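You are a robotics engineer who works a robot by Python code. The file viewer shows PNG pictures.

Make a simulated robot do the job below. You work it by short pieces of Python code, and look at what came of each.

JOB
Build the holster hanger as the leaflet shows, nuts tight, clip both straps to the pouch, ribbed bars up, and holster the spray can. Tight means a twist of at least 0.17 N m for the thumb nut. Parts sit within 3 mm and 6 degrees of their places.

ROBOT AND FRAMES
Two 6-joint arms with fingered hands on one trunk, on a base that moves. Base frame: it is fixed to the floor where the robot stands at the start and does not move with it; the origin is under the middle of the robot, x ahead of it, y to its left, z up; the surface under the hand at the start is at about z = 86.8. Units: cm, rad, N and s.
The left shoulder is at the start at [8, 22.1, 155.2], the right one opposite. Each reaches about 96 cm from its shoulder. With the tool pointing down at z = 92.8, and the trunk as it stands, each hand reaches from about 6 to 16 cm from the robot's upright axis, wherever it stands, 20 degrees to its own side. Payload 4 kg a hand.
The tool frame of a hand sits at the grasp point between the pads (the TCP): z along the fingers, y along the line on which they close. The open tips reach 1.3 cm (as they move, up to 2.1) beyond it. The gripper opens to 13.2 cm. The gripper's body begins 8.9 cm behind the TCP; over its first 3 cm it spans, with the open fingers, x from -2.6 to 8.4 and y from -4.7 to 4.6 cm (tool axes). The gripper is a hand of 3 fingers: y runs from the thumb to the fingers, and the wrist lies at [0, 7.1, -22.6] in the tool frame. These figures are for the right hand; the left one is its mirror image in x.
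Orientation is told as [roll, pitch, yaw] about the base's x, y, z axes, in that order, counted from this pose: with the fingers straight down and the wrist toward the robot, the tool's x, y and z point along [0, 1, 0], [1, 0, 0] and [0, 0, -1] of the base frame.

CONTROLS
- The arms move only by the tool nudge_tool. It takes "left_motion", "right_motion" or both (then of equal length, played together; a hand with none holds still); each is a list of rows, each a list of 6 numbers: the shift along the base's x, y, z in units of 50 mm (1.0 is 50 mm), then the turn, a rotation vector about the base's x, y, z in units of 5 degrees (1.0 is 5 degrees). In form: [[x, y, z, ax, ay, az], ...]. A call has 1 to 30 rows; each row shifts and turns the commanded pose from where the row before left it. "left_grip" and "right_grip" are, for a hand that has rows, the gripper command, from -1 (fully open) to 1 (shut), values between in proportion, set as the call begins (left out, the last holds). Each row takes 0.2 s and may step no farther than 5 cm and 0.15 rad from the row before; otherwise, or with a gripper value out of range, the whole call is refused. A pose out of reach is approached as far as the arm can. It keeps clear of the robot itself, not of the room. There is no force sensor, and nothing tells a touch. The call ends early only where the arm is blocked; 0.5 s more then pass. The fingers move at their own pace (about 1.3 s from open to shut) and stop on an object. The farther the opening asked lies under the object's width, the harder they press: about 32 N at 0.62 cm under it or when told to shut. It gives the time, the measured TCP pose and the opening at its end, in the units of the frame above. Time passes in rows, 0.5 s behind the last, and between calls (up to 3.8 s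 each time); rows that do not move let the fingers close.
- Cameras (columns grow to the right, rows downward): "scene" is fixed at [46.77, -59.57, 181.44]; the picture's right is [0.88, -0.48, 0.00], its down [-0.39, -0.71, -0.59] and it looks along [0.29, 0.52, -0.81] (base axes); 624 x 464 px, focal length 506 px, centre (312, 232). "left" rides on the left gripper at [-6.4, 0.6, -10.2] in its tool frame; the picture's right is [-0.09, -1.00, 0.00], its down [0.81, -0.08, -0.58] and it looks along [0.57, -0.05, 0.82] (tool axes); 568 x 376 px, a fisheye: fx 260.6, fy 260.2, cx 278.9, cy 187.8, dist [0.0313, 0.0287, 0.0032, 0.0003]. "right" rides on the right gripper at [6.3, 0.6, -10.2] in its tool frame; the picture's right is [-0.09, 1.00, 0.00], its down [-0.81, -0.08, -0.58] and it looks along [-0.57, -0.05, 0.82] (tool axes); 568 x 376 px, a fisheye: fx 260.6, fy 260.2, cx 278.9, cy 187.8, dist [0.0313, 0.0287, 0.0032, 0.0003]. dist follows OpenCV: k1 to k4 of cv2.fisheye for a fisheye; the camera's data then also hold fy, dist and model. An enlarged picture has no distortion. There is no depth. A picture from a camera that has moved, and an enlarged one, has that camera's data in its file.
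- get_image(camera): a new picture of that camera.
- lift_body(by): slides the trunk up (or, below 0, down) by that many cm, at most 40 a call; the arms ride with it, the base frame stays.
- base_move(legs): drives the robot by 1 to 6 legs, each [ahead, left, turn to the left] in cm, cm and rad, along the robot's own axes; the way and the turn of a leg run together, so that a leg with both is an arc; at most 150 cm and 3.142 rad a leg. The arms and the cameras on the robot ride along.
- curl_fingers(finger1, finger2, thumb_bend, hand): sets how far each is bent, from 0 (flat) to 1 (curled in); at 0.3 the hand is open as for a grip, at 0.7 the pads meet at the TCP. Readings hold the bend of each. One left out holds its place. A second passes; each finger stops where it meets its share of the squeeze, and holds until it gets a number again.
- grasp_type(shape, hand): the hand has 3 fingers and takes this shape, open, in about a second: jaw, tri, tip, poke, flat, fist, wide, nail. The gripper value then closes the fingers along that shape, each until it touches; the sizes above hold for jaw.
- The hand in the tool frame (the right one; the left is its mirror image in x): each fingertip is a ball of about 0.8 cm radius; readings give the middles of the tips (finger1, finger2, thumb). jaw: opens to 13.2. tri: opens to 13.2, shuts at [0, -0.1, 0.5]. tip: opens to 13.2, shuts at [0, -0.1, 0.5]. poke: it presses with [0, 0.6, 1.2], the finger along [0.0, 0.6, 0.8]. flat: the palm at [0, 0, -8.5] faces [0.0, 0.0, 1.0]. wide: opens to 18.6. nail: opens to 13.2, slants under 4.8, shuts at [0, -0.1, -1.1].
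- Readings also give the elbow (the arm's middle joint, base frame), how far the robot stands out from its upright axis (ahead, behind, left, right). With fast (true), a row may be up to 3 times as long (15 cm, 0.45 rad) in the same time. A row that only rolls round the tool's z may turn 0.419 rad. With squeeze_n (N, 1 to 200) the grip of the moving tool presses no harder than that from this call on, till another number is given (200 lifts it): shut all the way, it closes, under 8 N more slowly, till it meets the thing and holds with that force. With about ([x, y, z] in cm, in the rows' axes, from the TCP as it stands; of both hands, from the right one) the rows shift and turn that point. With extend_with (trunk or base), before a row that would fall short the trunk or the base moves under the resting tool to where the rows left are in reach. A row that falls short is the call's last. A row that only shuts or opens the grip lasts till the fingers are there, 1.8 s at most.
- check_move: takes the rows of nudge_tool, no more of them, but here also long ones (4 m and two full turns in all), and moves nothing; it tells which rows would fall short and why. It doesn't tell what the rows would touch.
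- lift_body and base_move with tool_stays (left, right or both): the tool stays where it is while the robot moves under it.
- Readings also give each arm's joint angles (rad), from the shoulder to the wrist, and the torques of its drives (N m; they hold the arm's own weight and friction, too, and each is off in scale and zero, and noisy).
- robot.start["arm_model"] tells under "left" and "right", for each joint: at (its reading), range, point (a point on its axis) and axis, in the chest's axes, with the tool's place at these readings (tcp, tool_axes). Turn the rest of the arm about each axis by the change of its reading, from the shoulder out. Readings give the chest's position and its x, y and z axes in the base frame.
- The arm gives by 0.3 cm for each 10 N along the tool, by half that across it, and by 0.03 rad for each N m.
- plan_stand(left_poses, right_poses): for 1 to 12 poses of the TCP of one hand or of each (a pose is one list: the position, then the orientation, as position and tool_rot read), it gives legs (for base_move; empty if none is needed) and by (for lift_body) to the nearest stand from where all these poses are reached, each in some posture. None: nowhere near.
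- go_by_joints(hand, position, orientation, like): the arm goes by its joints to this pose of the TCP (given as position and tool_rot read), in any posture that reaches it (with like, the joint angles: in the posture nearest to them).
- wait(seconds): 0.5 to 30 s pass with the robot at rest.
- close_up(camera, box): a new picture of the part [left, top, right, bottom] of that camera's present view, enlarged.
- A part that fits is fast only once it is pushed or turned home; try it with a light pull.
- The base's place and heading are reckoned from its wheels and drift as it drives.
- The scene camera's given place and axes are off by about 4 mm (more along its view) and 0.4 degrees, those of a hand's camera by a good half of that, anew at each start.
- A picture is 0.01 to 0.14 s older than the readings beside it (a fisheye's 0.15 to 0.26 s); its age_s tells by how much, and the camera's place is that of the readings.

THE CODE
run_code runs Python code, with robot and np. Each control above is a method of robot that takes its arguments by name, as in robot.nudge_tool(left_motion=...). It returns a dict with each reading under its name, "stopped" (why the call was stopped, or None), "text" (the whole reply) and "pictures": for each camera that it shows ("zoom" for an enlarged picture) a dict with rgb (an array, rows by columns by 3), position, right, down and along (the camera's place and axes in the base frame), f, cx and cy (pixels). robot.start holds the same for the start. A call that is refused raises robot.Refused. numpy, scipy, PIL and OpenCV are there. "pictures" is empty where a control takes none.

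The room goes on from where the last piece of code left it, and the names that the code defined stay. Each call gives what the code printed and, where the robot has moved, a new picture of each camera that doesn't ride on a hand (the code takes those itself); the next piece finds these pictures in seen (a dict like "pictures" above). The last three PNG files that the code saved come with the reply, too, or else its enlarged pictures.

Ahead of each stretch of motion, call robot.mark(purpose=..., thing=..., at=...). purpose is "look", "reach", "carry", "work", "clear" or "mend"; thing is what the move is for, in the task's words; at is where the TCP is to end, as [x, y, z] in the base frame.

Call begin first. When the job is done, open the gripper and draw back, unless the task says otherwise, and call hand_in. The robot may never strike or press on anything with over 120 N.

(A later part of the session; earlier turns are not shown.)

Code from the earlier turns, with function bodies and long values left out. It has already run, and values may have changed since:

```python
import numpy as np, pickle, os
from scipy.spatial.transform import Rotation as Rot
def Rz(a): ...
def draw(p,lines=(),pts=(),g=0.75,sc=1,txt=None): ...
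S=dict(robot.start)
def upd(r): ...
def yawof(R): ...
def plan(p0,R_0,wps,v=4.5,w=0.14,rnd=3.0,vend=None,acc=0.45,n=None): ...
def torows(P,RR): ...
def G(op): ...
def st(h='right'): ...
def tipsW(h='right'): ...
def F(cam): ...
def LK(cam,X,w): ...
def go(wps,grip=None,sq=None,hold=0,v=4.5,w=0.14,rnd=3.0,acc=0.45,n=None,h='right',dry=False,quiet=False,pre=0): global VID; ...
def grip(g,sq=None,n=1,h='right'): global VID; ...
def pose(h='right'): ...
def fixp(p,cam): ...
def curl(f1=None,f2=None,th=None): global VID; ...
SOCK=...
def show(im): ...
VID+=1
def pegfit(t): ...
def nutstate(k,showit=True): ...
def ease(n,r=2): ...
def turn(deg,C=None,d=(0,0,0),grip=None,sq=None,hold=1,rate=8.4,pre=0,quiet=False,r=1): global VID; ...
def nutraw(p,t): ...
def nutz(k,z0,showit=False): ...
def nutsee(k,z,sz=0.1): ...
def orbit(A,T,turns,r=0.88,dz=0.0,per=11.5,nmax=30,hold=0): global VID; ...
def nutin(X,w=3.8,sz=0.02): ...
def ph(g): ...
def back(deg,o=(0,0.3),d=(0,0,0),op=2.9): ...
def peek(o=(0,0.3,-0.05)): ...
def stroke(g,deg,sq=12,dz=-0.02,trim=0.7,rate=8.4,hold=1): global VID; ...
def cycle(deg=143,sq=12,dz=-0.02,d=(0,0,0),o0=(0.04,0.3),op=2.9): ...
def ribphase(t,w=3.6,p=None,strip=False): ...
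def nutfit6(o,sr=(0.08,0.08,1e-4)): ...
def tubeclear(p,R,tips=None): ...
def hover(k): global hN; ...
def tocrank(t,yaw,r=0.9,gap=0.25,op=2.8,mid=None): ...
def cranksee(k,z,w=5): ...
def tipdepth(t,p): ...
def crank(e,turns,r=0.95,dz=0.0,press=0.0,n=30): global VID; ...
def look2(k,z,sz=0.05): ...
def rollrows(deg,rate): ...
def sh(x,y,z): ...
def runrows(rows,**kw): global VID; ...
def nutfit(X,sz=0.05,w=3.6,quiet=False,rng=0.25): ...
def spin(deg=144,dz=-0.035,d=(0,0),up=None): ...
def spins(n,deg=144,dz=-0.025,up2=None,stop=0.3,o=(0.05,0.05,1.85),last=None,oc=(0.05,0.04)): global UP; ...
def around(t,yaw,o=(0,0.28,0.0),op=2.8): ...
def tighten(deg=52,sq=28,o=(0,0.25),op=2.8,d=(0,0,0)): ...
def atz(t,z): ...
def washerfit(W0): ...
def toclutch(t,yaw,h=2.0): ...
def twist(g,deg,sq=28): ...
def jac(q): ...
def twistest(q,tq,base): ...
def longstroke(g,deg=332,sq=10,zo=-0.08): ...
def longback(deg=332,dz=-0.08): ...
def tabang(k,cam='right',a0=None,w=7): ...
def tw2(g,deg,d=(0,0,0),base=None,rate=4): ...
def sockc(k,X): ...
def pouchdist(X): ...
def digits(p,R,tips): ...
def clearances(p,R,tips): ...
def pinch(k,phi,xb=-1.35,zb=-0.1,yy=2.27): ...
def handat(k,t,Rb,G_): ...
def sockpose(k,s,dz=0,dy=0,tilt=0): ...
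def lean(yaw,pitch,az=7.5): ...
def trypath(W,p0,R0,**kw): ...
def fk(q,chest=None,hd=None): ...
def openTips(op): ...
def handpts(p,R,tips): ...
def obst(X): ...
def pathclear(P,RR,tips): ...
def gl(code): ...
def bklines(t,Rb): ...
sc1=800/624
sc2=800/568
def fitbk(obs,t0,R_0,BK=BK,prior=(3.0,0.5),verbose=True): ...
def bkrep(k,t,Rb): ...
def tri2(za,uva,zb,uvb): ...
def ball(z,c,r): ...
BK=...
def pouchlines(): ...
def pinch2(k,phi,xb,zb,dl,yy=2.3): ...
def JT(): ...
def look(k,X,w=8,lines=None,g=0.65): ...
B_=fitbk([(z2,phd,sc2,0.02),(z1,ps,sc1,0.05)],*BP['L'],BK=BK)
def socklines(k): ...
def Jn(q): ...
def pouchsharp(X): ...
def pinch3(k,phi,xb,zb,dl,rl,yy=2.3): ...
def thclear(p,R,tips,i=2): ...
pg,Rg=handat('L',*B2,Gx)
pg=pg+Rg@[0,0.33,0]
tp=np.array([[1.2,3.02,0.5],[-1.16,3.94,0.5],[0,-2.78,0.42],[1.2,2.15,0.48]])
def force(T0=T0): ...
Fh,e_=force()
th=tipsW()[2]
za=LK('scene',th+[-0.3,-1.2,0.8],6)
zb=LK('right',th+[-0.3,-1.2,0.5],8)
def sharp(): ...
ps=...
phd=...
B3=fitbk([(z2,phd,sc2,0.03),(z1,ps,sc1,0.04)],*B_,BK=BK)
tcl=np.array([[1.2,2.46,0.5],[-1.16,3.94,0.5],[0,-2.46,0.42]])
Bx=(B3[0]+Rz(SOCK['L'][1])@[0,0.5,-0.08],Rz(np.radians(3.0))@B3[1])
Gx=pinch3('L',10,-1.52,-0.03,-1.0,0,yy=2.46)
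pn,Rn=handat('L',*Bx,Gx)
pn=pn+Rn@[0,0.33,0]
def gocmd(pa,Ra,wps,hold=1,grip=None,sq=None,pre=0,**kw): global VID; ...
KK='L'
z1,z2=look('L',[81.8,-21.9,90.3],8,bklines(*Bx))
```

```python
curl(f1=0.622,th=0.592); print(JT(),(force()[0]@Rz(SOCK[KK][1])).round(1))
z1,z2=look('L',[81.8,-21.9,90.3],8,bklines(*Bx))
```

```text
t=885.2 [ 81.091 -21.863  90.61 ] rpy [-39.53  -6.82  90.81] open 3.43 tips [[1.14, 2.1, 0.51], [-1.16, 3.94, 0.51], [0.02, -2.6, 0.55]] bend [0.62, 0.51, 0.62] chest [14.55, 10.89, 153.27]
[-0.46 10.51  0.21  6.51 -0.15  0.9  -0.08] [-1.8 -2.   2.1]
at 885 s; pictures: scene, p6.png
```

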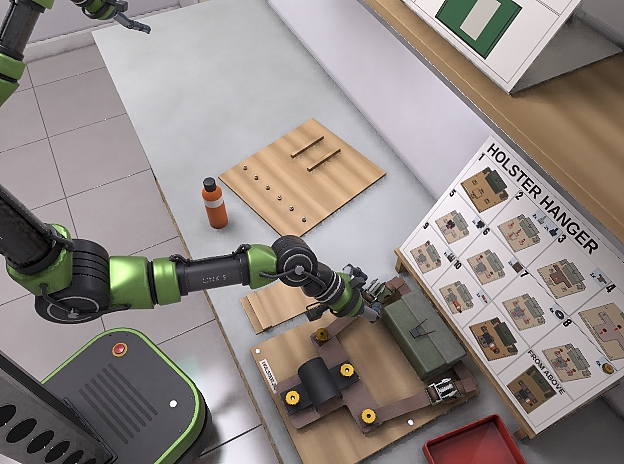

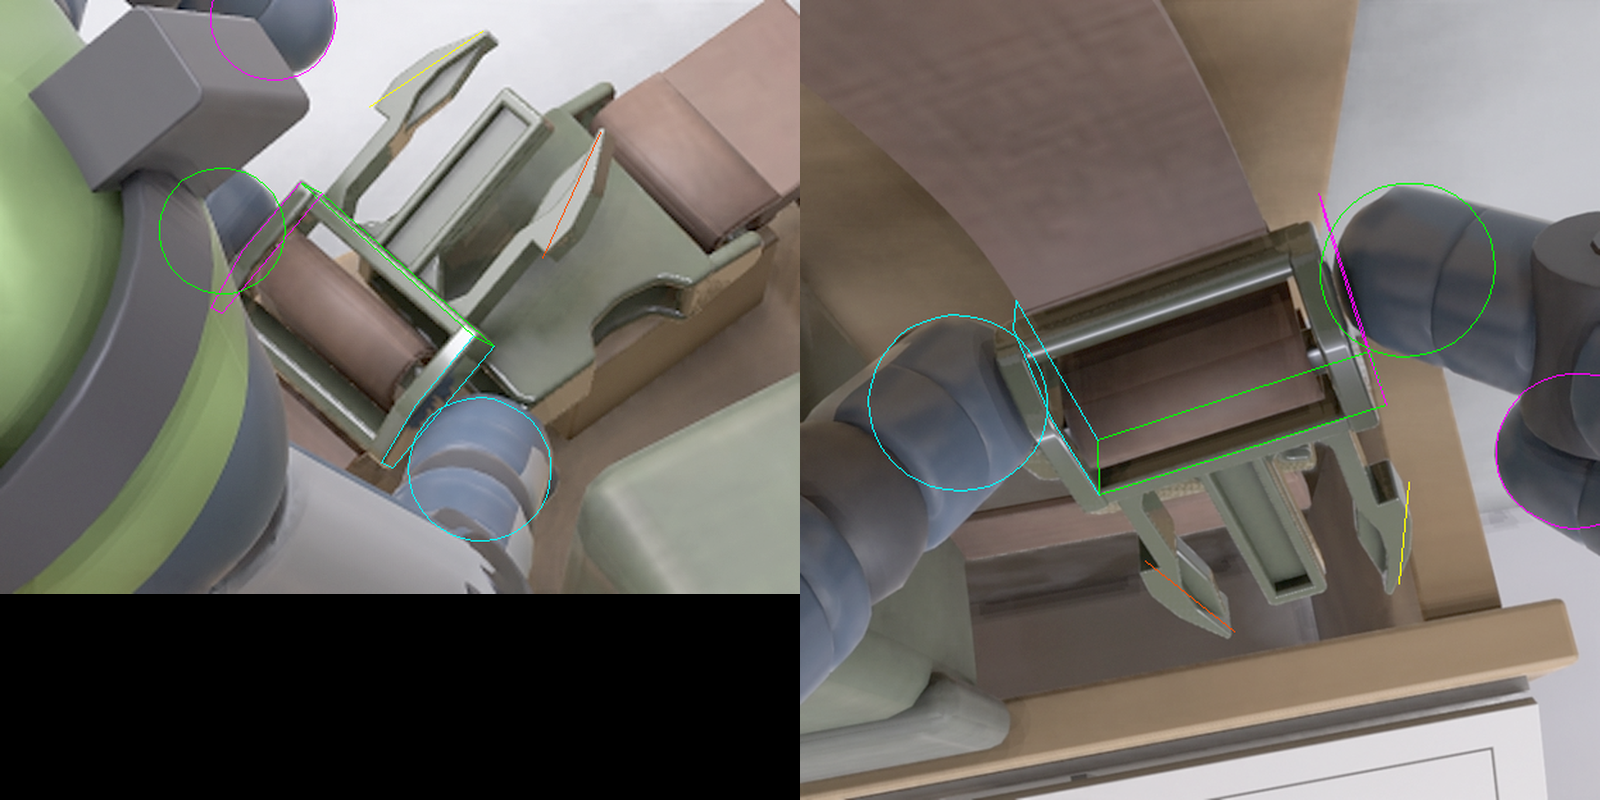

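```python
ps={'shL':(301,183),'shR':(478,335),'tpL':(487,31),'tpR':(604,131),'baL':(376,103),'baR':(546,253),'reR':(377,458)}
phd={'shL':(578,417),'shR':(290,513),'tpL':(591,593),'tpR':(429,636),'baL':(605,500),'baR':(341,575),'reL':(513,222),'reR':(197,332)}
B4=fitbk([(z2,phd,sc2,0.03),(z1,ps,sc1,0.04)],*Bx,BK=BK); bkrep('L',*B4)
print(((tipsW()-B4[0])@B4[1]).round(2), thclear(*pose(),S['right_fingertips']))
for k in ps:
    X1,X2=tri2(z1,np.array(ps[k])/sc1,z2,np.array(phd[k])/sc2); print(k,np.round((X2-B4[0])@B4[1]-BK[k],2),np.round(X2-X1,2))
za=LK('scene',tipsW()[2]+[0,0.8,0.3],4); zb=LK('right',(tipsW()[2]+tipsW()[0])/2,6)
show([draw(za,g=0.5),draw(zb,g=0.5)])
```

```text
res [ 2.6  0.7 -0.1 -0.   1.6 -0.   0.2  2.   0.  -2.6  0.  -0.6  2.4  0.9  1.6  1.7  0.3 -0.5  0.5  1.3  0.2  0.7  0.4  1.1 -0.4  2.   0.3  2.1  2.9  4.1]
L shoulder rel. slot [-0.19  0.79  1.11] roll -4.6 tilt 29.0 yaw 5.9 tips [array([2.44, 2.12, 2.54]), array([2.58, 0.03, 2.68])]
[[-1.25  2.29 -0.14]
 [ 1.39  3.47  0.41]
 [-1.34 -2.54 -0.34]] -0.13
shL [-0.05 -0.07 -0.01] [ 0.   -0.06 -0.03]
shR [-0.    0.    0.01] [-0.01 -0.05 -0.02]
tpL [-0.01 -0.05 -0.01] [ 0.   -0.07 -0.03]
tpR [-0.01  0.   -0.07] [-0.   -0.06 -0.03]
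baL [ 0.06 -0.02  0.05] [ 0.   -0.04 -0.02]
baR [ 0.01 -0.01  0.01] [-0.01 -0.07 -0.03]
reR [-0.11  0.    0.05] [-0.08 -0.19 -0.11]
at 885 s; pictures: p7.png
```

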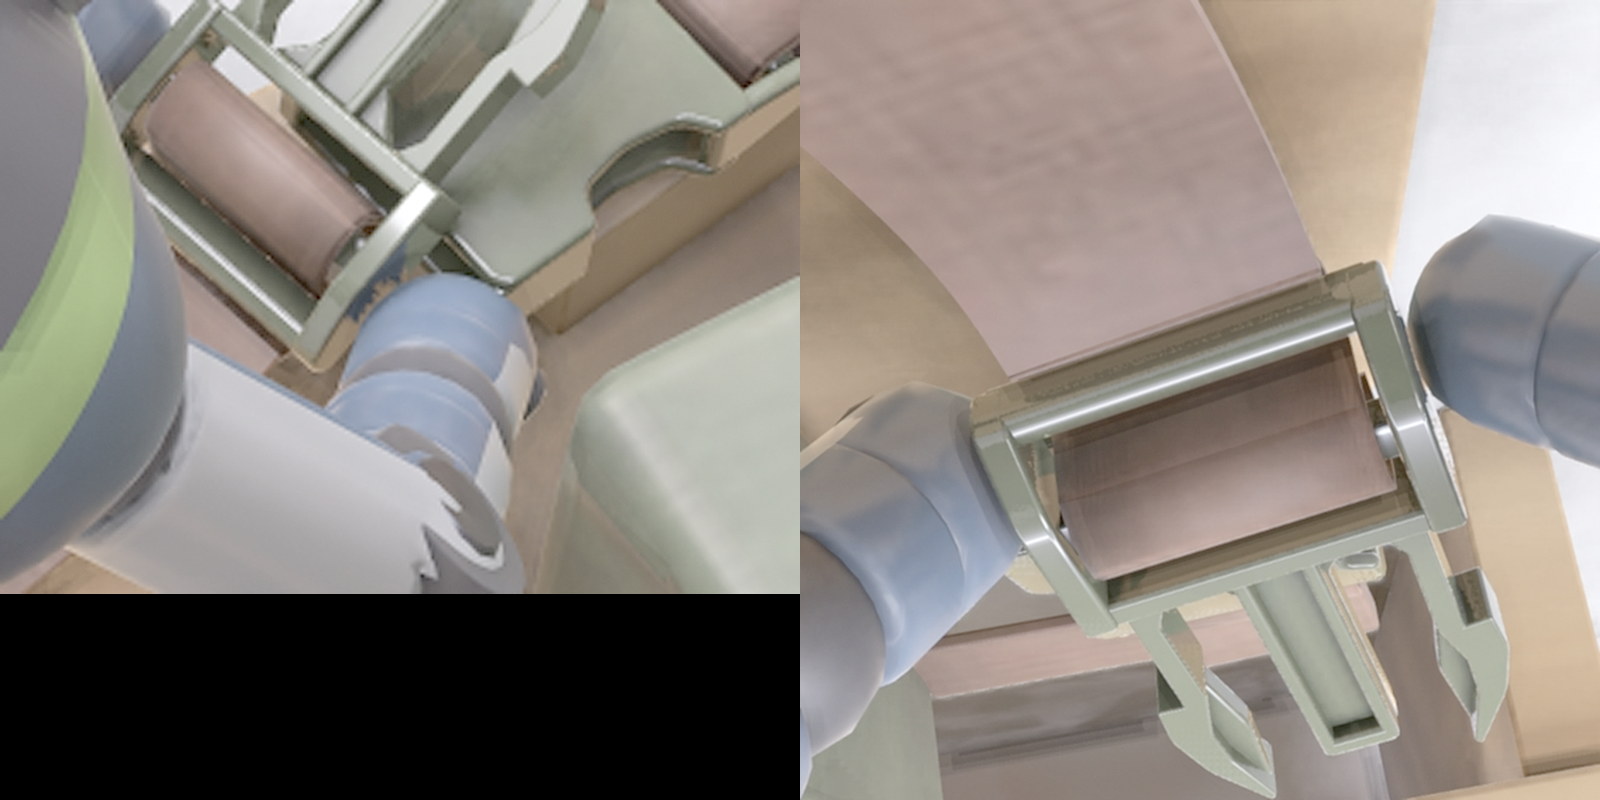

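```python
def inhand(t,Rb):
    p,R=pose(); return Rb.T@(p-t),Rb.T@R
def bpose(k,s,dy=0,dz=0,tilt=0,yaw=0,roll=0):
    c,a=SOCK[k]; return c+Rz(a)@[s,dy,-0.475+dz],Rz(a)@Rot.from_euler('xyz',[roll,-tilt,yaw],degrees=True).as_matrix()
print(SOCK, Rz(0.1))
GH=inhand(*B4)
W=[handat('L',*bpose('L',*a_),GH) for a_ in ((-1.7,0.6,0.95,19,4,-3),(-3.55,0.1,0.6,7,1,-1),(-3.65,0,0,0,0,0))]
for p,R in W: print(p,thclear(p,R,S['right_fingertips']),clearances(p,R,S['right_fingertips']))
robot.mark(purpose='carry',thing='strap buckle',at=W[-1][0].tolist())
go(W,v=0.7,w=0.09,rnd=0.5,hold=1); st(); print(JT())
Bx=bpose('L',-3.65)
z1,z2=look('L',SOCK['L'][0]+[-2.2,-0.3,-0.4],9,bklines(*Bx)+socklines('L'))
```

```text
{'L': (array([ 82.235, -22.405,  90.   ]), np.float64(0.13177235852557187)), 'R': (array([ 81.27 , -44.793,  90.   ]), np.float64(-0.21729349187329403))} [[ 0.995 -0.1    0.   ]
 [ 0.1    0.995  0.   ]
 [ 0.     0.     1.   ]]
[ 79.621 -22.236  90.605] 1.06 pouch [np.float64(5.85), np.float64(6.9), np.float64(1.25)] board 1.59 cam z 94.3
[ 77.891 -22.937  90.432] 2.73 pouch [np.float64(6.22), np.float64(6.47), np.float64(2.82)] board 1.41 cam z 96.5
[ 77.847 -23.036  89.93 ] 2.9 pouch [np.float64(6.2), np.float64(6.34), np.float64(2.97)] board 0.93 cam z 97.3
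rows 9 margin 0.66 can 23.2 every row is in reach
t=887.6 at [ 77.815 -23.094  89.827] err [-0.032 -0.058 -0.103] rot err [-0.   -0.15  0.17] yaw 83.4 open 3.29 chest z 153.35
t=887.6 [ 77.815 -23.094  89.827] rpy [-10.37  -4.41  83.42] open 3.29 tips [[1.23, 2.13, 0.66], [-1.16, 3.94, 0.51], [0.02, -2.6, 0.55]] bend [0.62, 0.51, 0.63] chest [14.69, 10.97, 153.35]
[ 1.45 13.29 -0.5   7.83 -0.35  0.21 -0.13]
at 888 s; pictures: scene, p8.png
```

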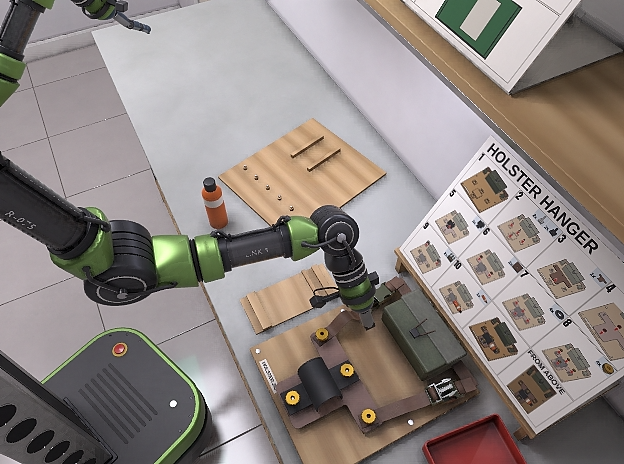

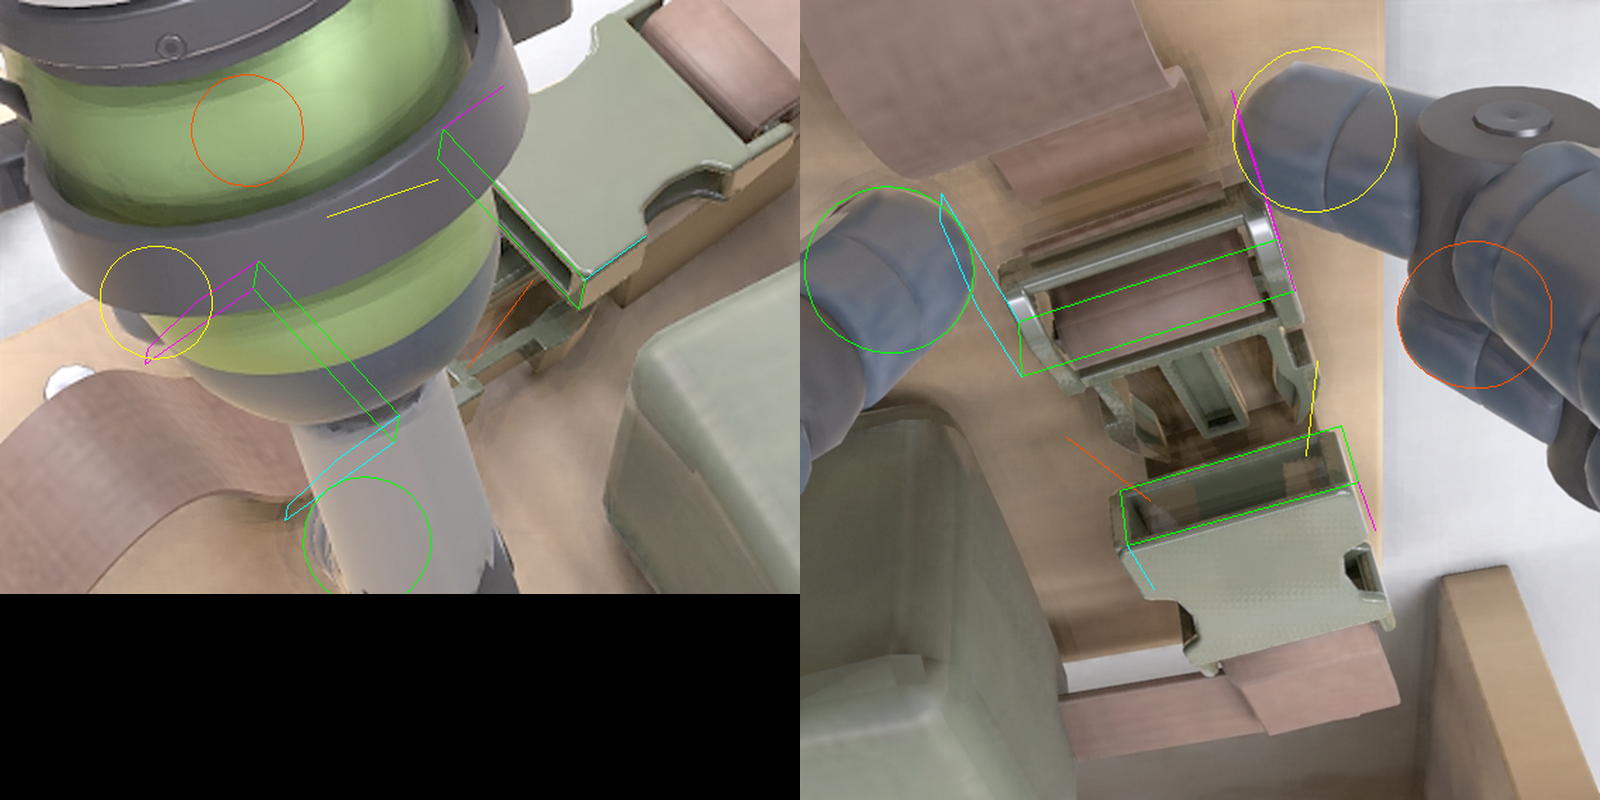

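```python
Bx=bpose('L',-2.7,0,-1.7)
z2=LK('right',Bx[0]+[0.2,0,0],6); z1=LK('scene',Bx[0]+[0.6,-1,0],5)
show([draw(z1,g=0.5),draw(z2,g=0.5)]); show(draw(fixp(F('right'),'right'),sc=1.6,g=0.6)); show(draw(LK('scene',[75,-23.5,89],16),g=0.65,sc=1.5))
```

```text
at 888 s; pictures: p9.png, p10.png, p11.png
```

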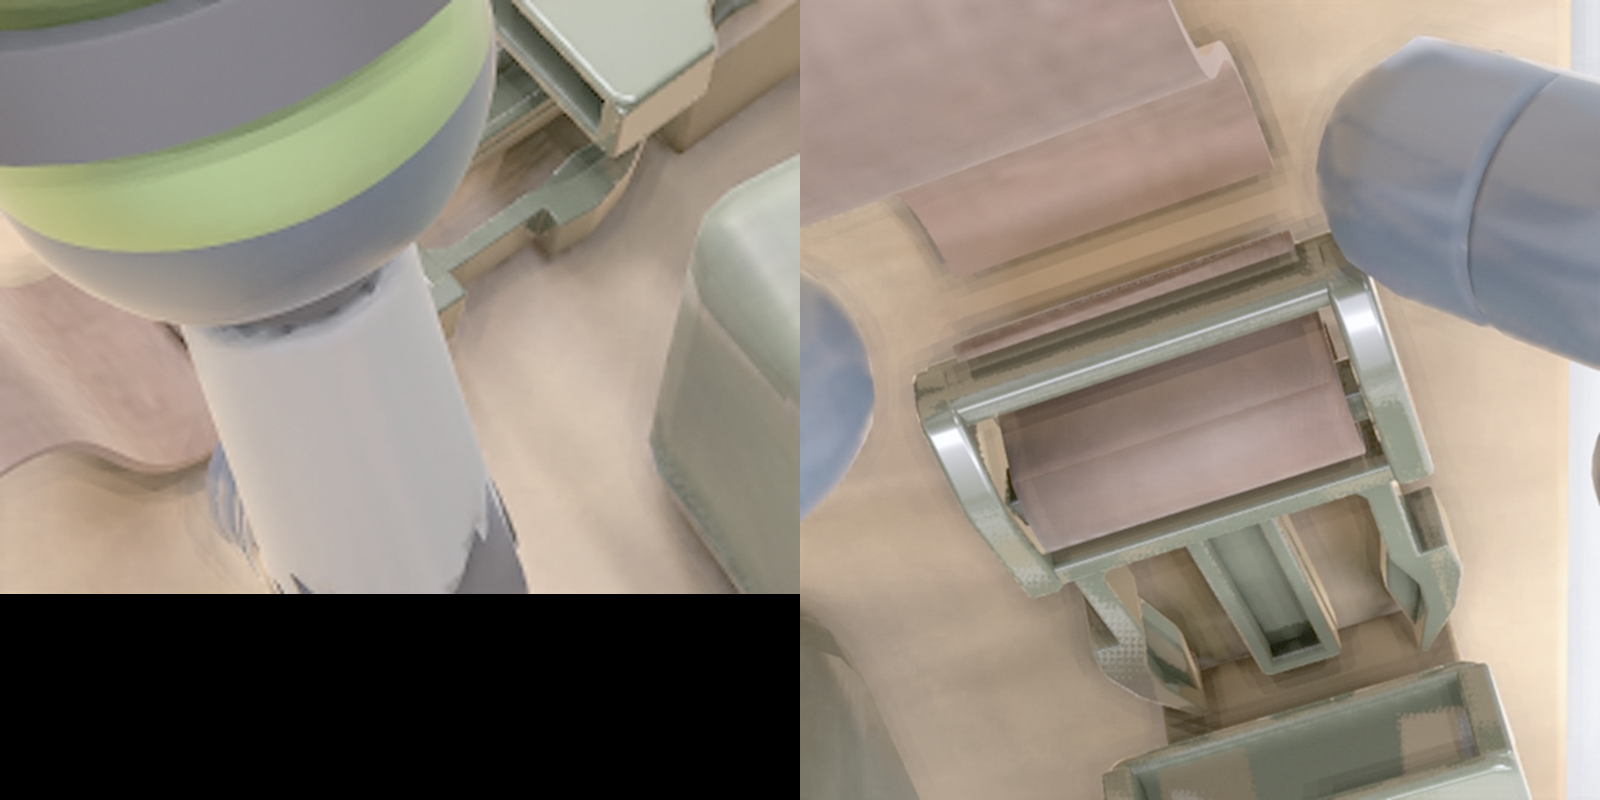

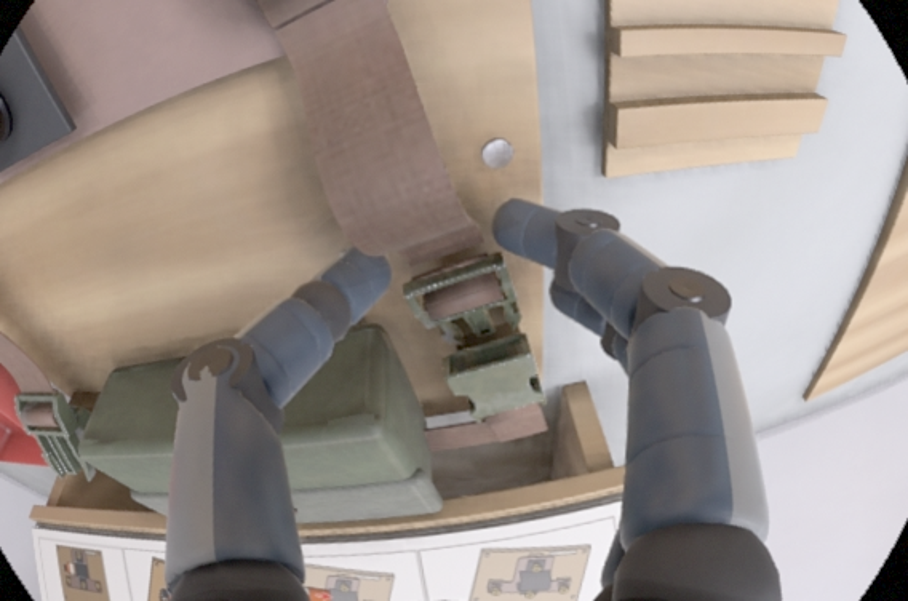

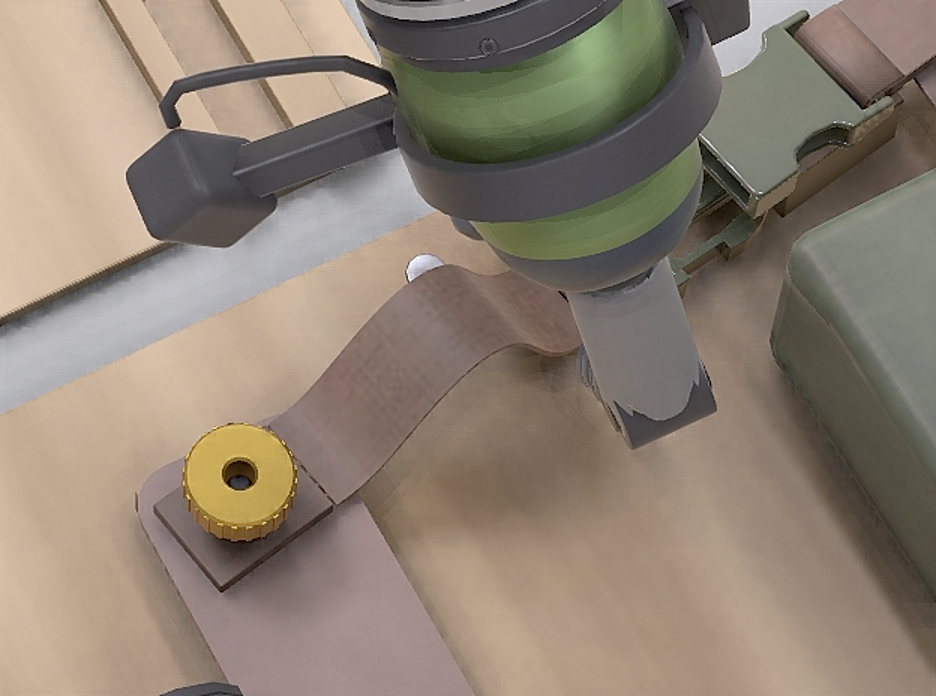

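```python
ps={'shR':(466,290),'baR':(556,228)}
phd={'shL':(633,475),'shR':(233,598),'tpL':(625,651),'tpR':(403,713),'baL':(650,547),'baR':(297,655),'reL':(565,275),'reR':(115,392)}
B5=fitbk([(z2,phd,sc2,0.02)],*Bx,BK=BK); bkrep('L',*B5); print(B5[0])
B5=fitbk([(z2,phd,sc2,0.02),(z1,ps,sc1,0.04)],*Bx,BK=BK); bkrep('L',*B5); print(B5[0])
for k in ps:
    X1,X2=tri2(z1,np.array(ps[k])/sc1,z2,np.array(phd[k])/sc2); print(k,X2,np.round((X2-B5[0])@B5[1]-BK[k],2),np.round(X2-X1,2))
zs=LK('right',SOCK['L'][0]+[0.5,0,-0.4],5); zs1=LK('scene',SOCK['L'][0]+[0.5,-0.5,-0.4],5)
show([draw(z2,bklines(*B5),g=0.5),draw(zs,socklines('L'),g=0.45),draw(zs1,socklines('L'),g=0.55),draw(zs,g=0.45)])
```

```text
res [ 0.4  2.7 -0.3 -0.1  1.   0.1 -0.3 -0.4  0.4  1.  -2.4 -2.  -1.4 -4.3  2.5  3.1]
L shoulder rel. slot [-1.74 -0.1  -1.47] roll 1.3 tilt -11.5 yaw 0.1 tips [array([ 1.3 ,  0.95, -2.07]), array([ 1.3 , -1.15, -2.11])]
[ 80.526 -22.732  88.052]
res [ 2.3  2.6 -1.9  0.3  2.1 -0.3 -1.1 -0.8  2.1  0.8 -3.7 -2.   0.4 -5.3  0.2  2.5  2.8 -1.5  2.4  0.6]
L shoulder rel. slot [-1.96 -0.06 -1.25] roll 1.5 tilt -12.2 yaw -0.0 tips [array([ 1.07,  0.99, -1.89]), array([ 1.06, -1.11, -1.94])]
[ 80.295 -22.72   88.27 ]
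shR [ 80.512 -24.299  88.764] [-0.1   0.07  0.06] [0.06 0.07 0.05]
baR [ 81.803 -24.041  88.357] [-0.09  0.09  0.11] [0.03 0.05 0.03]
at 888 s; pictures: p0.png
```

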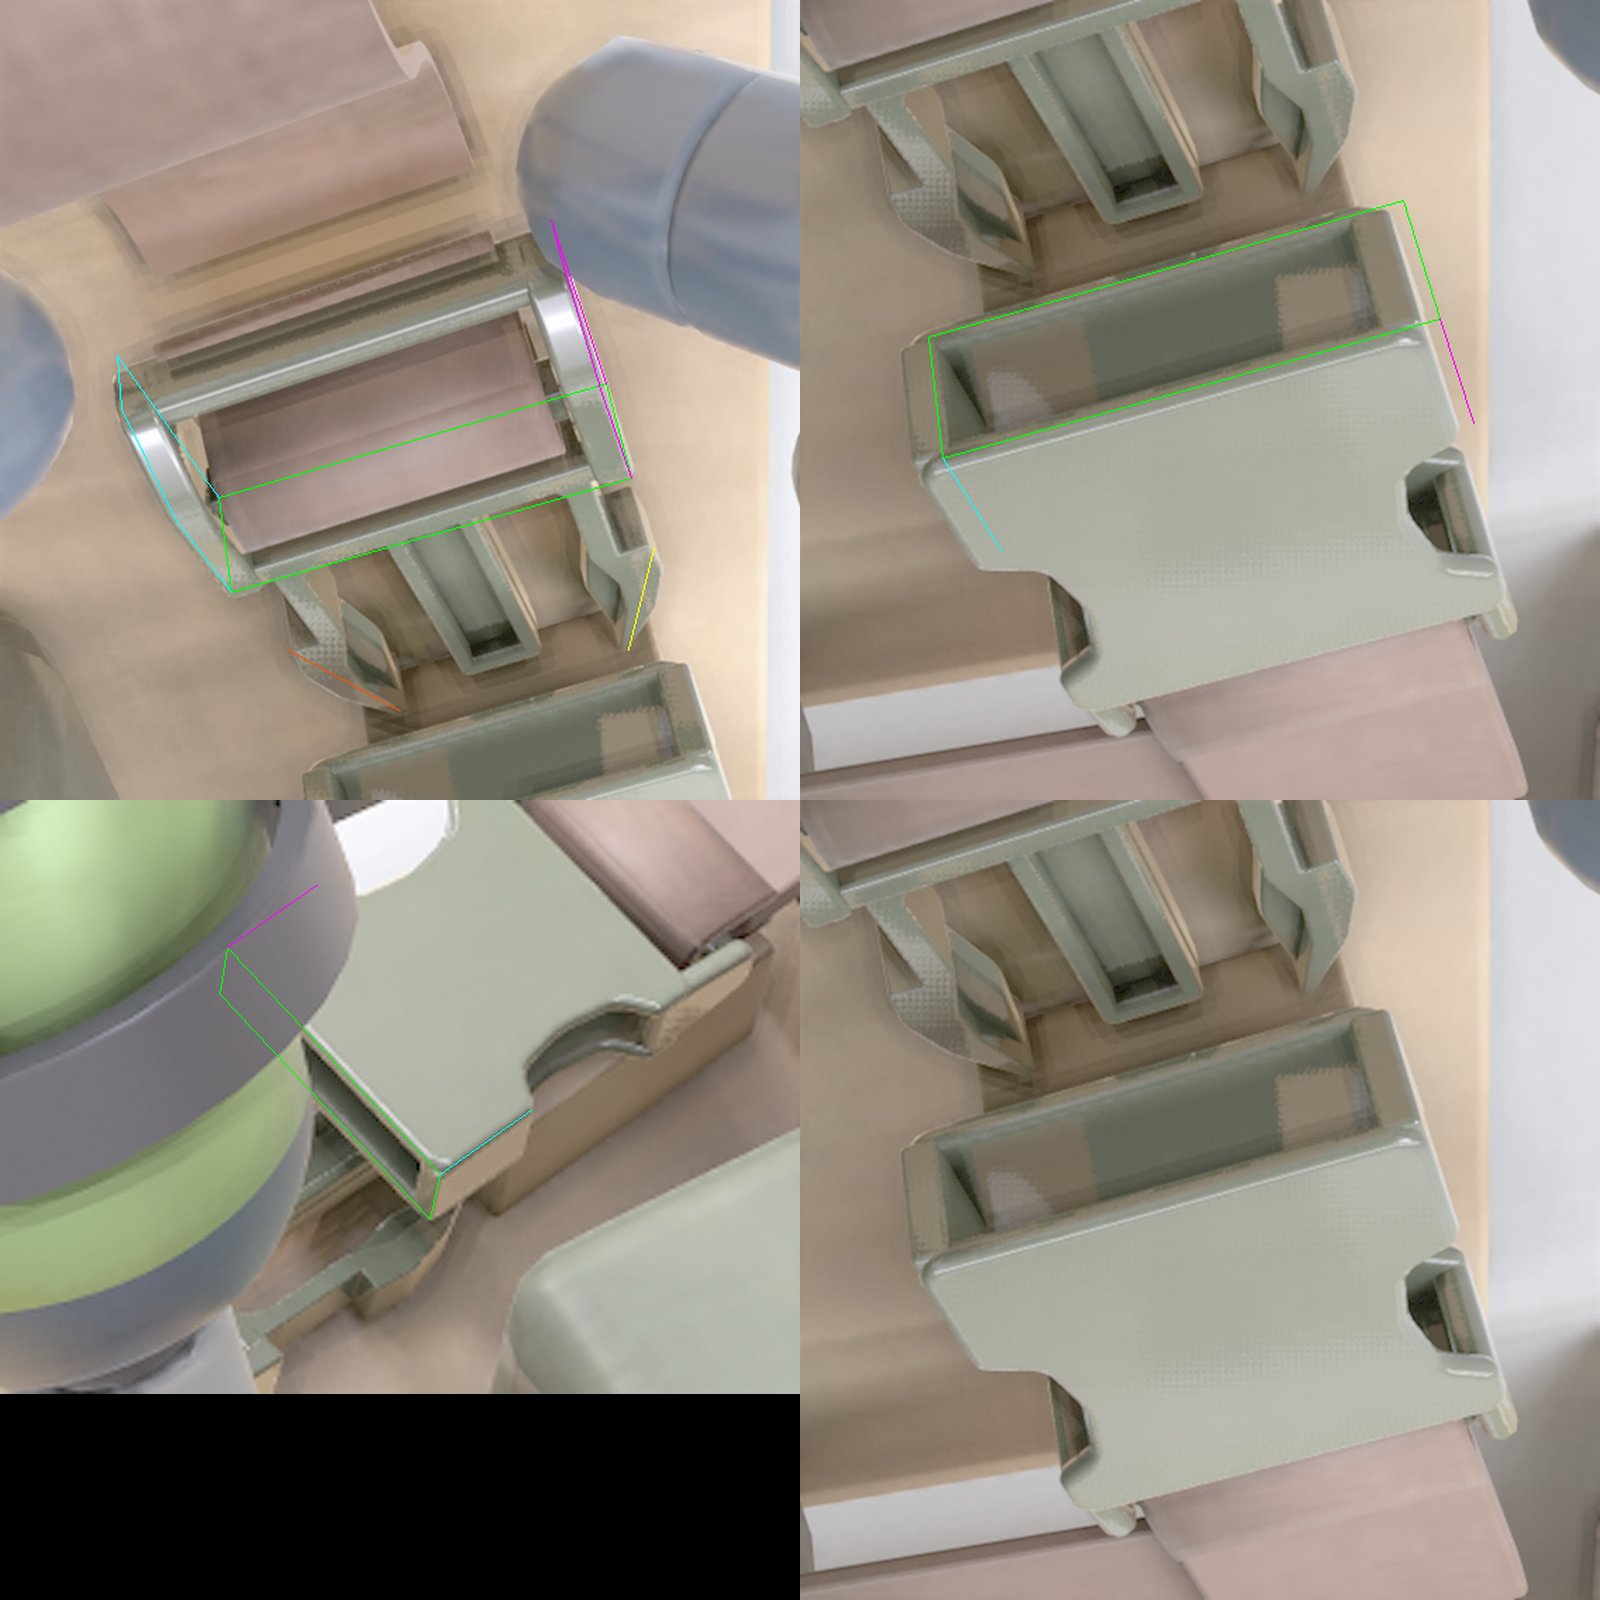

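```python
def grip3(k,phi,xb=-1.07,zb=0.0):
    f=np.radians(phi); sg=1 if k=='L' else -1
    z=np.array([np.sin(f),0,-np.cos(f)]); y=np.array([0,sg,0.]); R=np.c_[np.cross(y,z),y,z]
    return np.array([xb,0,zb])-R@[0,-0.03,0.46],R
B5=(B5[0]+Rz(SOCK['L'][1])@[-0.07,0.0,0.05],B5[1])
G3=grip3('L',10); pg,Rg=handat('L',*B5,G3); to=np.array(openTips(4.3))
print(pg,yawof(Rg),thclear(pg,Rg,to),clearances(pg,Rg,to),((pg+to@Rg.T-B5[0])@B5[1]).round(2).tolist())
tc3=np.array([[1.2,2.45,0.5],[-1.2,2.45,0.5],[0,-2.5,0.4]])
print([(s,thclear(*handat('L',*sockpose('L',s),G3),tc3)) for s in (-1.6,-1.4,-1.2,-1.0)])
robot.mark(purpose='mend',thing='strap buckle',at=pg.tolist())
go([(pg+[-0.3,0,0.7],Rg),(pg,Rg)],grip=G(4.3),sq=200,pre=1,v=0.7,w=0.11,rnd=0.5,hold=1); st(); print(JT())
print(((tipsW()-B5[0])@B5[1]).round(2))
z1,z2=look('L',B5[0]+[-0.3,0,0],8,bklines(*B5))
```

```text
[ 79.204 -22.845  89.008] 97.21721176368695 0.31 pouch [np.float64(6.5), np.float64(5.78), np.float64(0.35)] board 0.32 cam z 98.3 [[-2.24, 3.03, -0.25], [0.12, 3.03, 0.17], [-1.09, -2.97, 0.11]]
[(-1.6, np.float64(0.57)), (-1.4, np.float64(0.37)), (-1.2, np.float64(0.17)), (-1.0, np.float64(-0.02))]
rows 8 margin 0.67 can 23.7 every row is in reach
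t=889.8 at [ 79.175 -22.803  89.022] err [-0.029  0.042  0.014] rot err [-0.23  0.19  0.06] yaw 97.3 open 4.22 chest z 153.35
t=889.8 [ 79.175 -22.803  89.022] rpy [ 2.52 -1.15 97.35] open 4.22 tips [[1.24, 3.0, 0.62], [-1.22, 3.05, 0.51], [-0.01, -3.05, 0.33]] bend [0.57, 0.57, 0.57] chest [14.72, 10.96, 153.35]
[ 0.33 16.54 -1.04  6.51 -0.41  0.03 -0.07]
[[-2.29  3.07 -0.37]
 [ 0.11  3.12  0.15]
 [-1.11 -2.98  0.15]]
at 890 s; pictures: scene, p1.png
```

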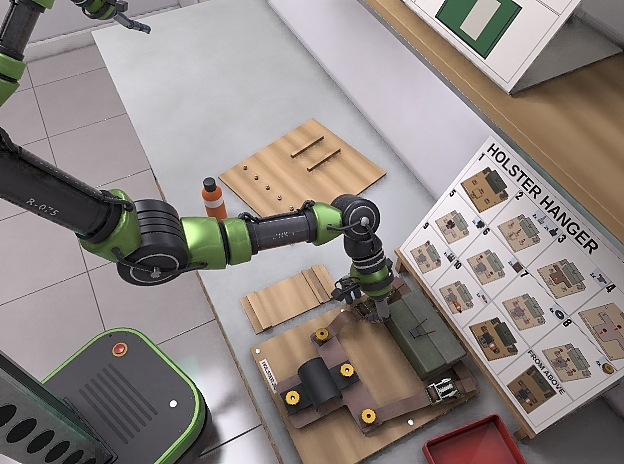

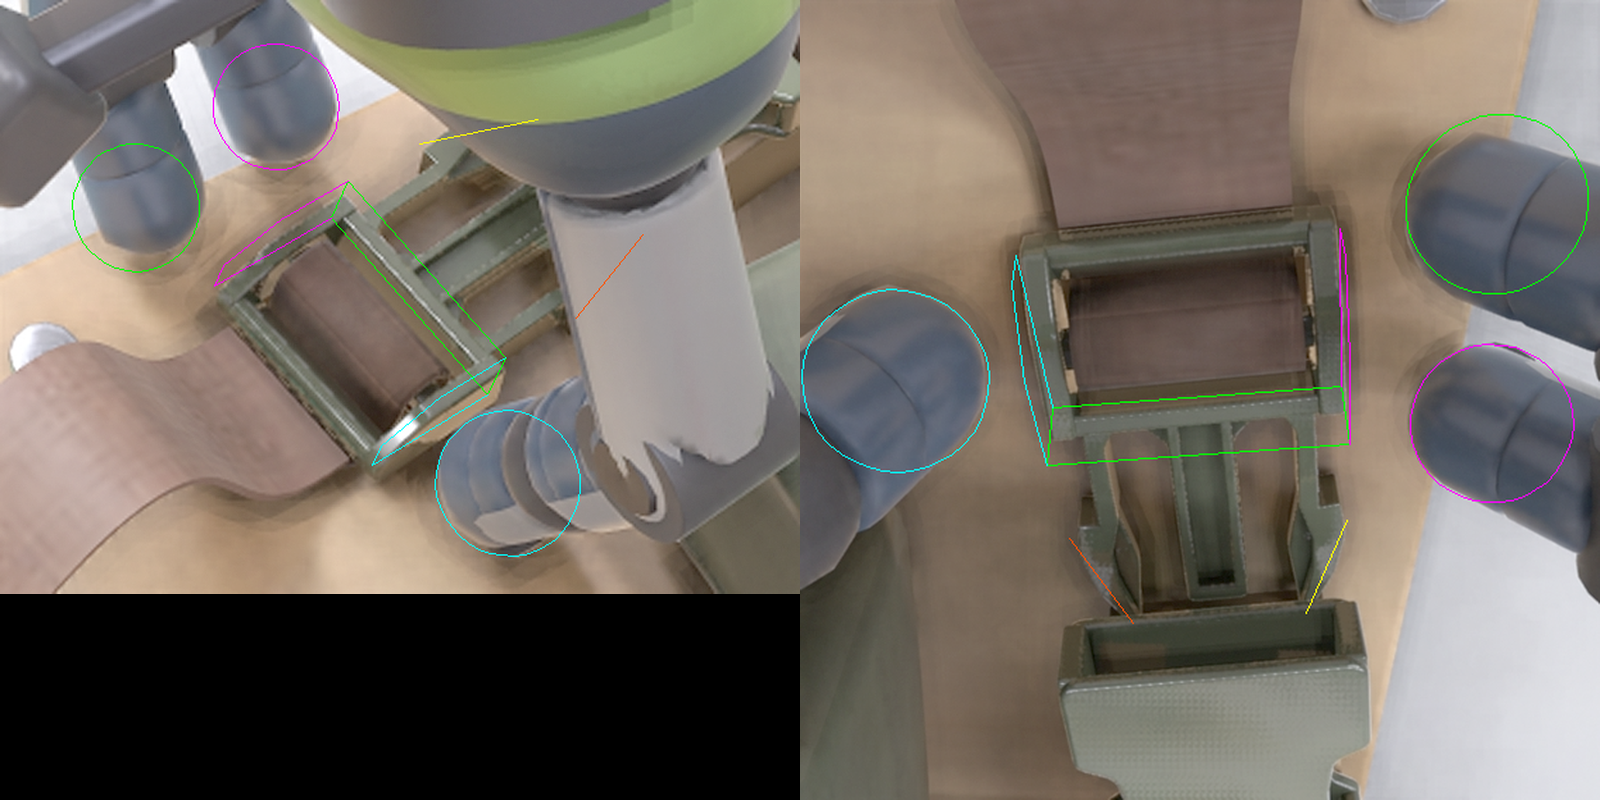

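```python
ps={'shL':(343,193),'shR':(503,364),'baL':(423,152),'reL':(217,296),'reR':(374,470)}
phd={'shL':(543,412),'shR':(252,440),'tpL':(505,603),'tpR':(340,613),'baL':(539,505),'baR':(279,527),'reL':(538,222),'reR':(220,253)}
B6=fitbk([(z2,phd,sc2,0.02)],*B5,BK=BK); bkrep('L',*B6); print(B6[0])
B6=fitbk([(z2,phd,sc2,0.02),(z1,ps,sc1,0.03)],*B5,BK=BK); bkrep('L',*B6); print(B6[0])
for k in ps:
    X1,X2=tri2(z1,np.array(ps[k])/sc1,z2,np.array(phd[k])/sc2); print(k,X2,np.round((X2-B6[0])@B6[1]-BK[k],2),np.round(X2-X1,2))
print(((tipsW()-B6[0])@B6[1]).round(2),tipsW()[:,2])
za=LK('scene',B6[0]+B6[1]@[-1.1,-1.2,0],4); zb=LK('right',B6[0]+B6[1]@[0,0,0],5.5)
show([draw(za,g=0.5),draw(za,bklines(*B6),g=0.5),draw(zb,g=0.5),draw(zb,bklines(*B6),g=0.5)])
```

```text
res [ 1.4  3.1  0.   1.6  0.1  0.  -1.   2.   1.6 -3.  -0.7 -3.2 -2.2 -0.   0.9 -0.5]
L shoulder rel. slot [-1.81 -0.07 -2.04] roll 0.9 tilt -5.4 yaw 0.3 tips [array([ 1.27,  1.  , -2.31]), array([ 1.28, -1.1 , -2.34])]
[ 80.445 -22.71   87.487]
res [ 4.4  3.9 -0.4  3.3  0.7 -0.4 -1.8  2.3  3.6 -2.7 -1.5 -1.9  1.7 -0.4  0.1 -0.5  0.5  1.7  1.7  4.7 -1.1  3.2 -0.1 -0.3  1.5  2. ]
L shoulder rel. slot [-1.95 -0.04 -1.79] roll -0.2 tilt -7.0 yaw -0.2 tips [array([ 1.13,  1.  , -2.17]), array([ 1.12, -1.1 , -2.16])]
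[ 80.305 -22.699  87.74 ]
shL [ 80.01  -21.165  88.276] [-0.16 -0.09  0.07] [-0.1  -0.1  -0.08]
shR [ 80.432 -24.306  88.298] [-0.15  0.04  0.08] [-0.12 -0.07 -0.07]
baL [ 81.429 -21.038  88.013] [-0.08 -0.09  0.15] [-0.05 -0.08 -0.05]
reL [ 77.939 -21.395  88.028] [-0.05 -0.04  0.09] [0. 0. 0.]
reR [ 78.333 -24.583  88.092] [-0.07  0.02  0.15] [-0. -0. -0.]
[[-2.47  3.05  0.49]
 [-0.03  3.1   0.8 ]
 [-1.24 -3.    0.73]] [88.52  88.525 88.627]
at 890 s; pictures: p2.png
```

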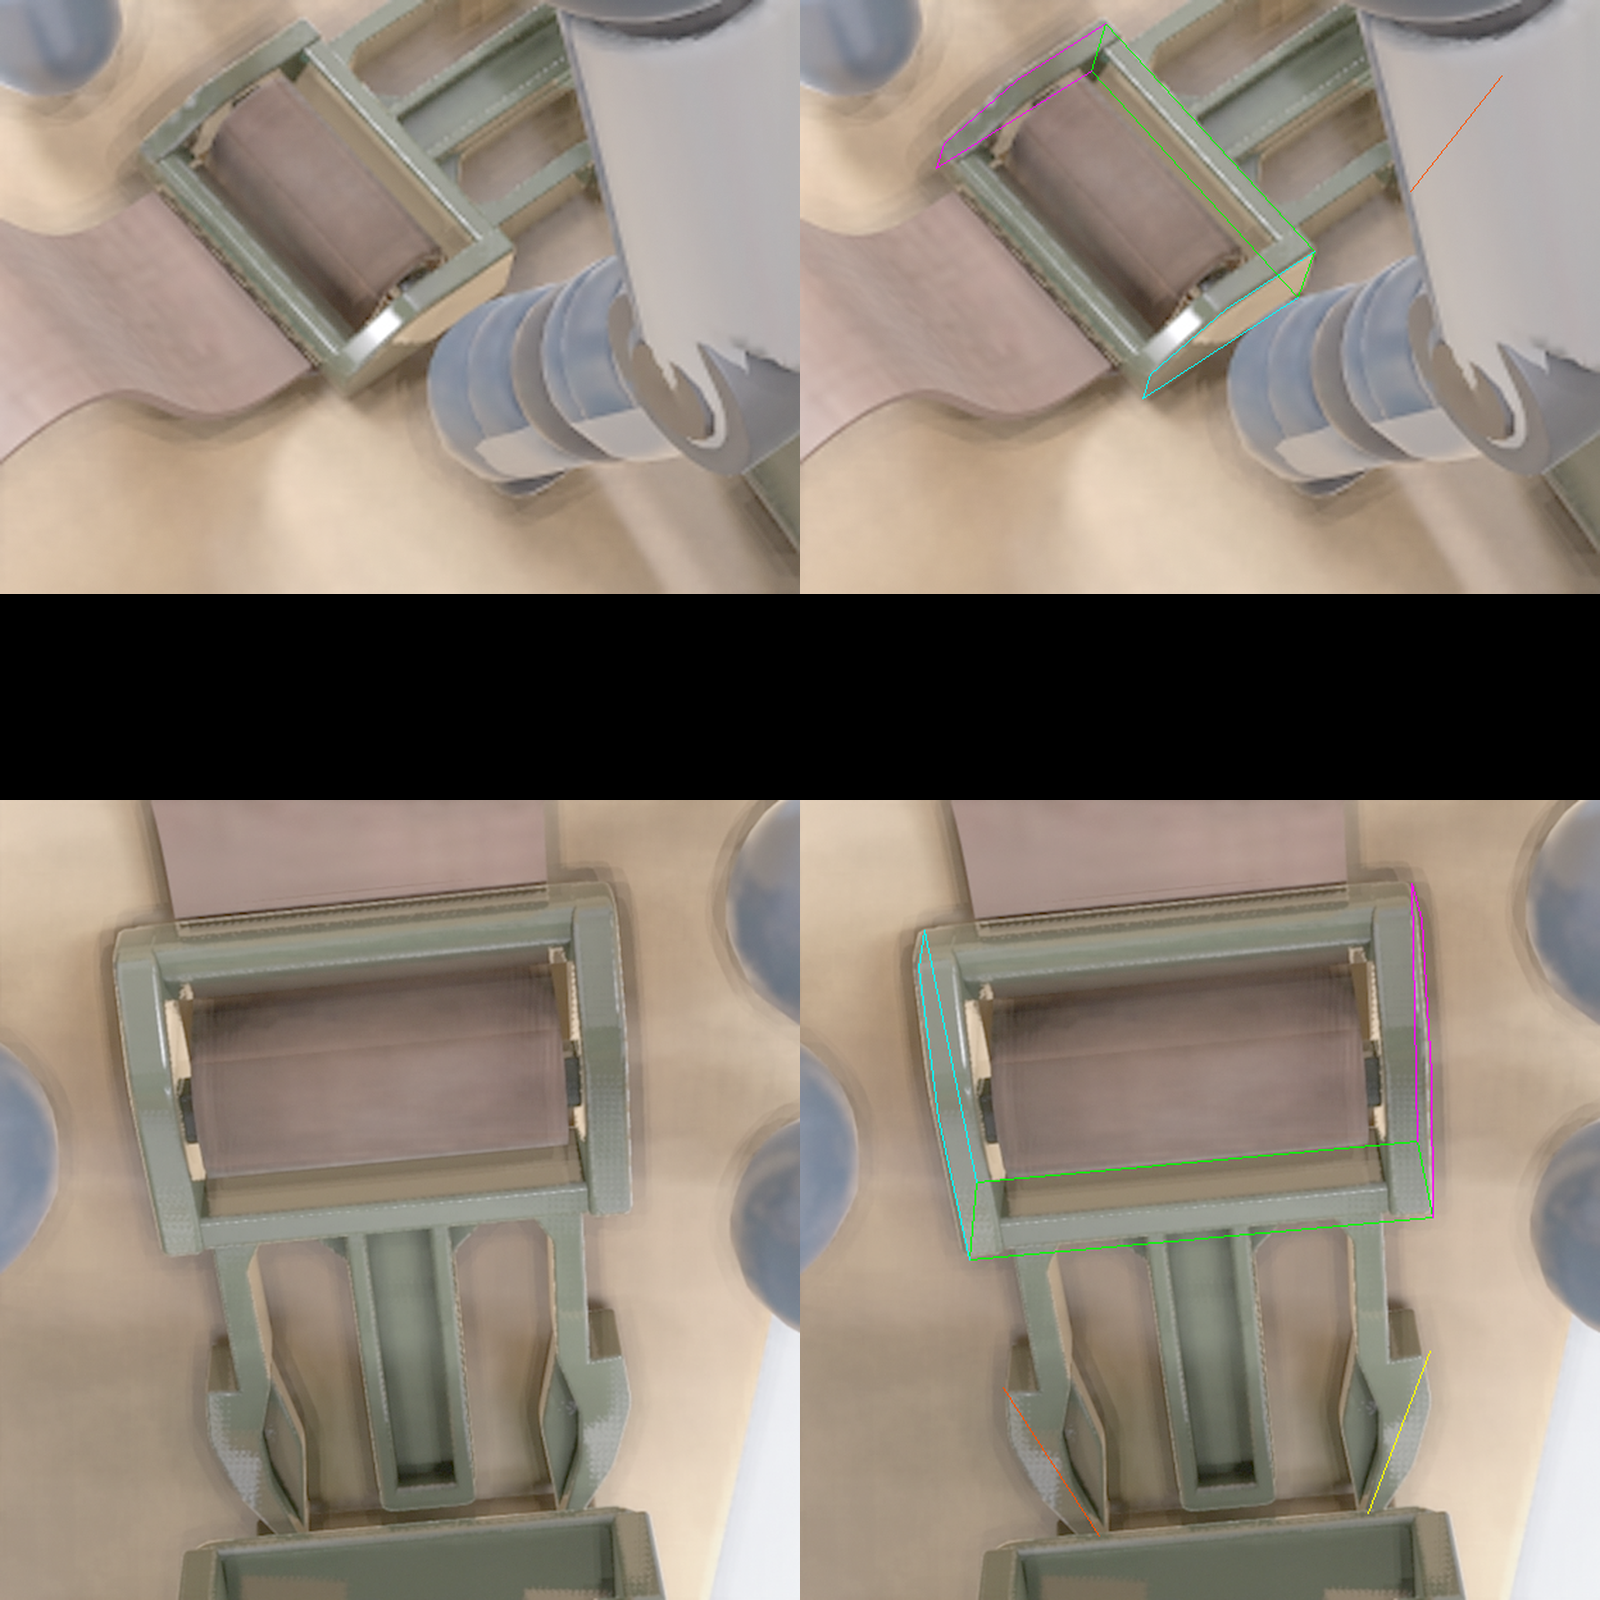

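```python
B6=bpose('L',-2.04,-0.05,87.80-89.525,0)
G3=grip3('L',0,-1.03,0.40); pg,Rg=handat('L',*B6,G3); print(pg,pg-pose()[0],thclear(pg,Rg,S['right_fingertips']))
go([(pg,Rg)],v=0.3,w=0.04,n=2); print(JT(),tipsW()[:,2])
grip(1,sq=20,n=2); print(JT(),((tipsW()-B6[0])@B6[1]).round(2))
z1,z2=look('L',B6[0]+[-0.3,0,0],8,bklines(*B6))
```

```text
[ 79.194 -22.828  88.66 ] [ 0.019 -0.025 -0.362] 0.4
rows 2 margin 0.69 can 23.2 every row is in reach
t=890.6 at [ 79.16  -22.815  88.662] err [-0.034  0.013  0.002] rot err [ 0.17  0.21 -0.19] yaw 97.4 open 4.22 chest z 153.35
[ 0.07 14.74 -0.44  5.71 -0.37  0.18 -0.02] [88.056 88.158 88.321]
t=891.7 [ 79.131 -22.799  88.704] rpy [ 0.29 -0.11 97.4 ] open 2.82 tips [[1.19, 1.93, 0.38], [-1.3, 2.17, 0.46], [0.02, -2.18, 0.49]] bend [0.64, 0.61, 0.61] chest [14.68, 10.98, 153.35]
[-0.05 13.95 -0.01  5.53  0.18  0.65  0.24] [[-2.27  2.    0.53]
 [ 0.22  2.23  0.44]
 [-1.12 -2.11  0.41]]
at 892 s; pictures: scene, p3.png
```

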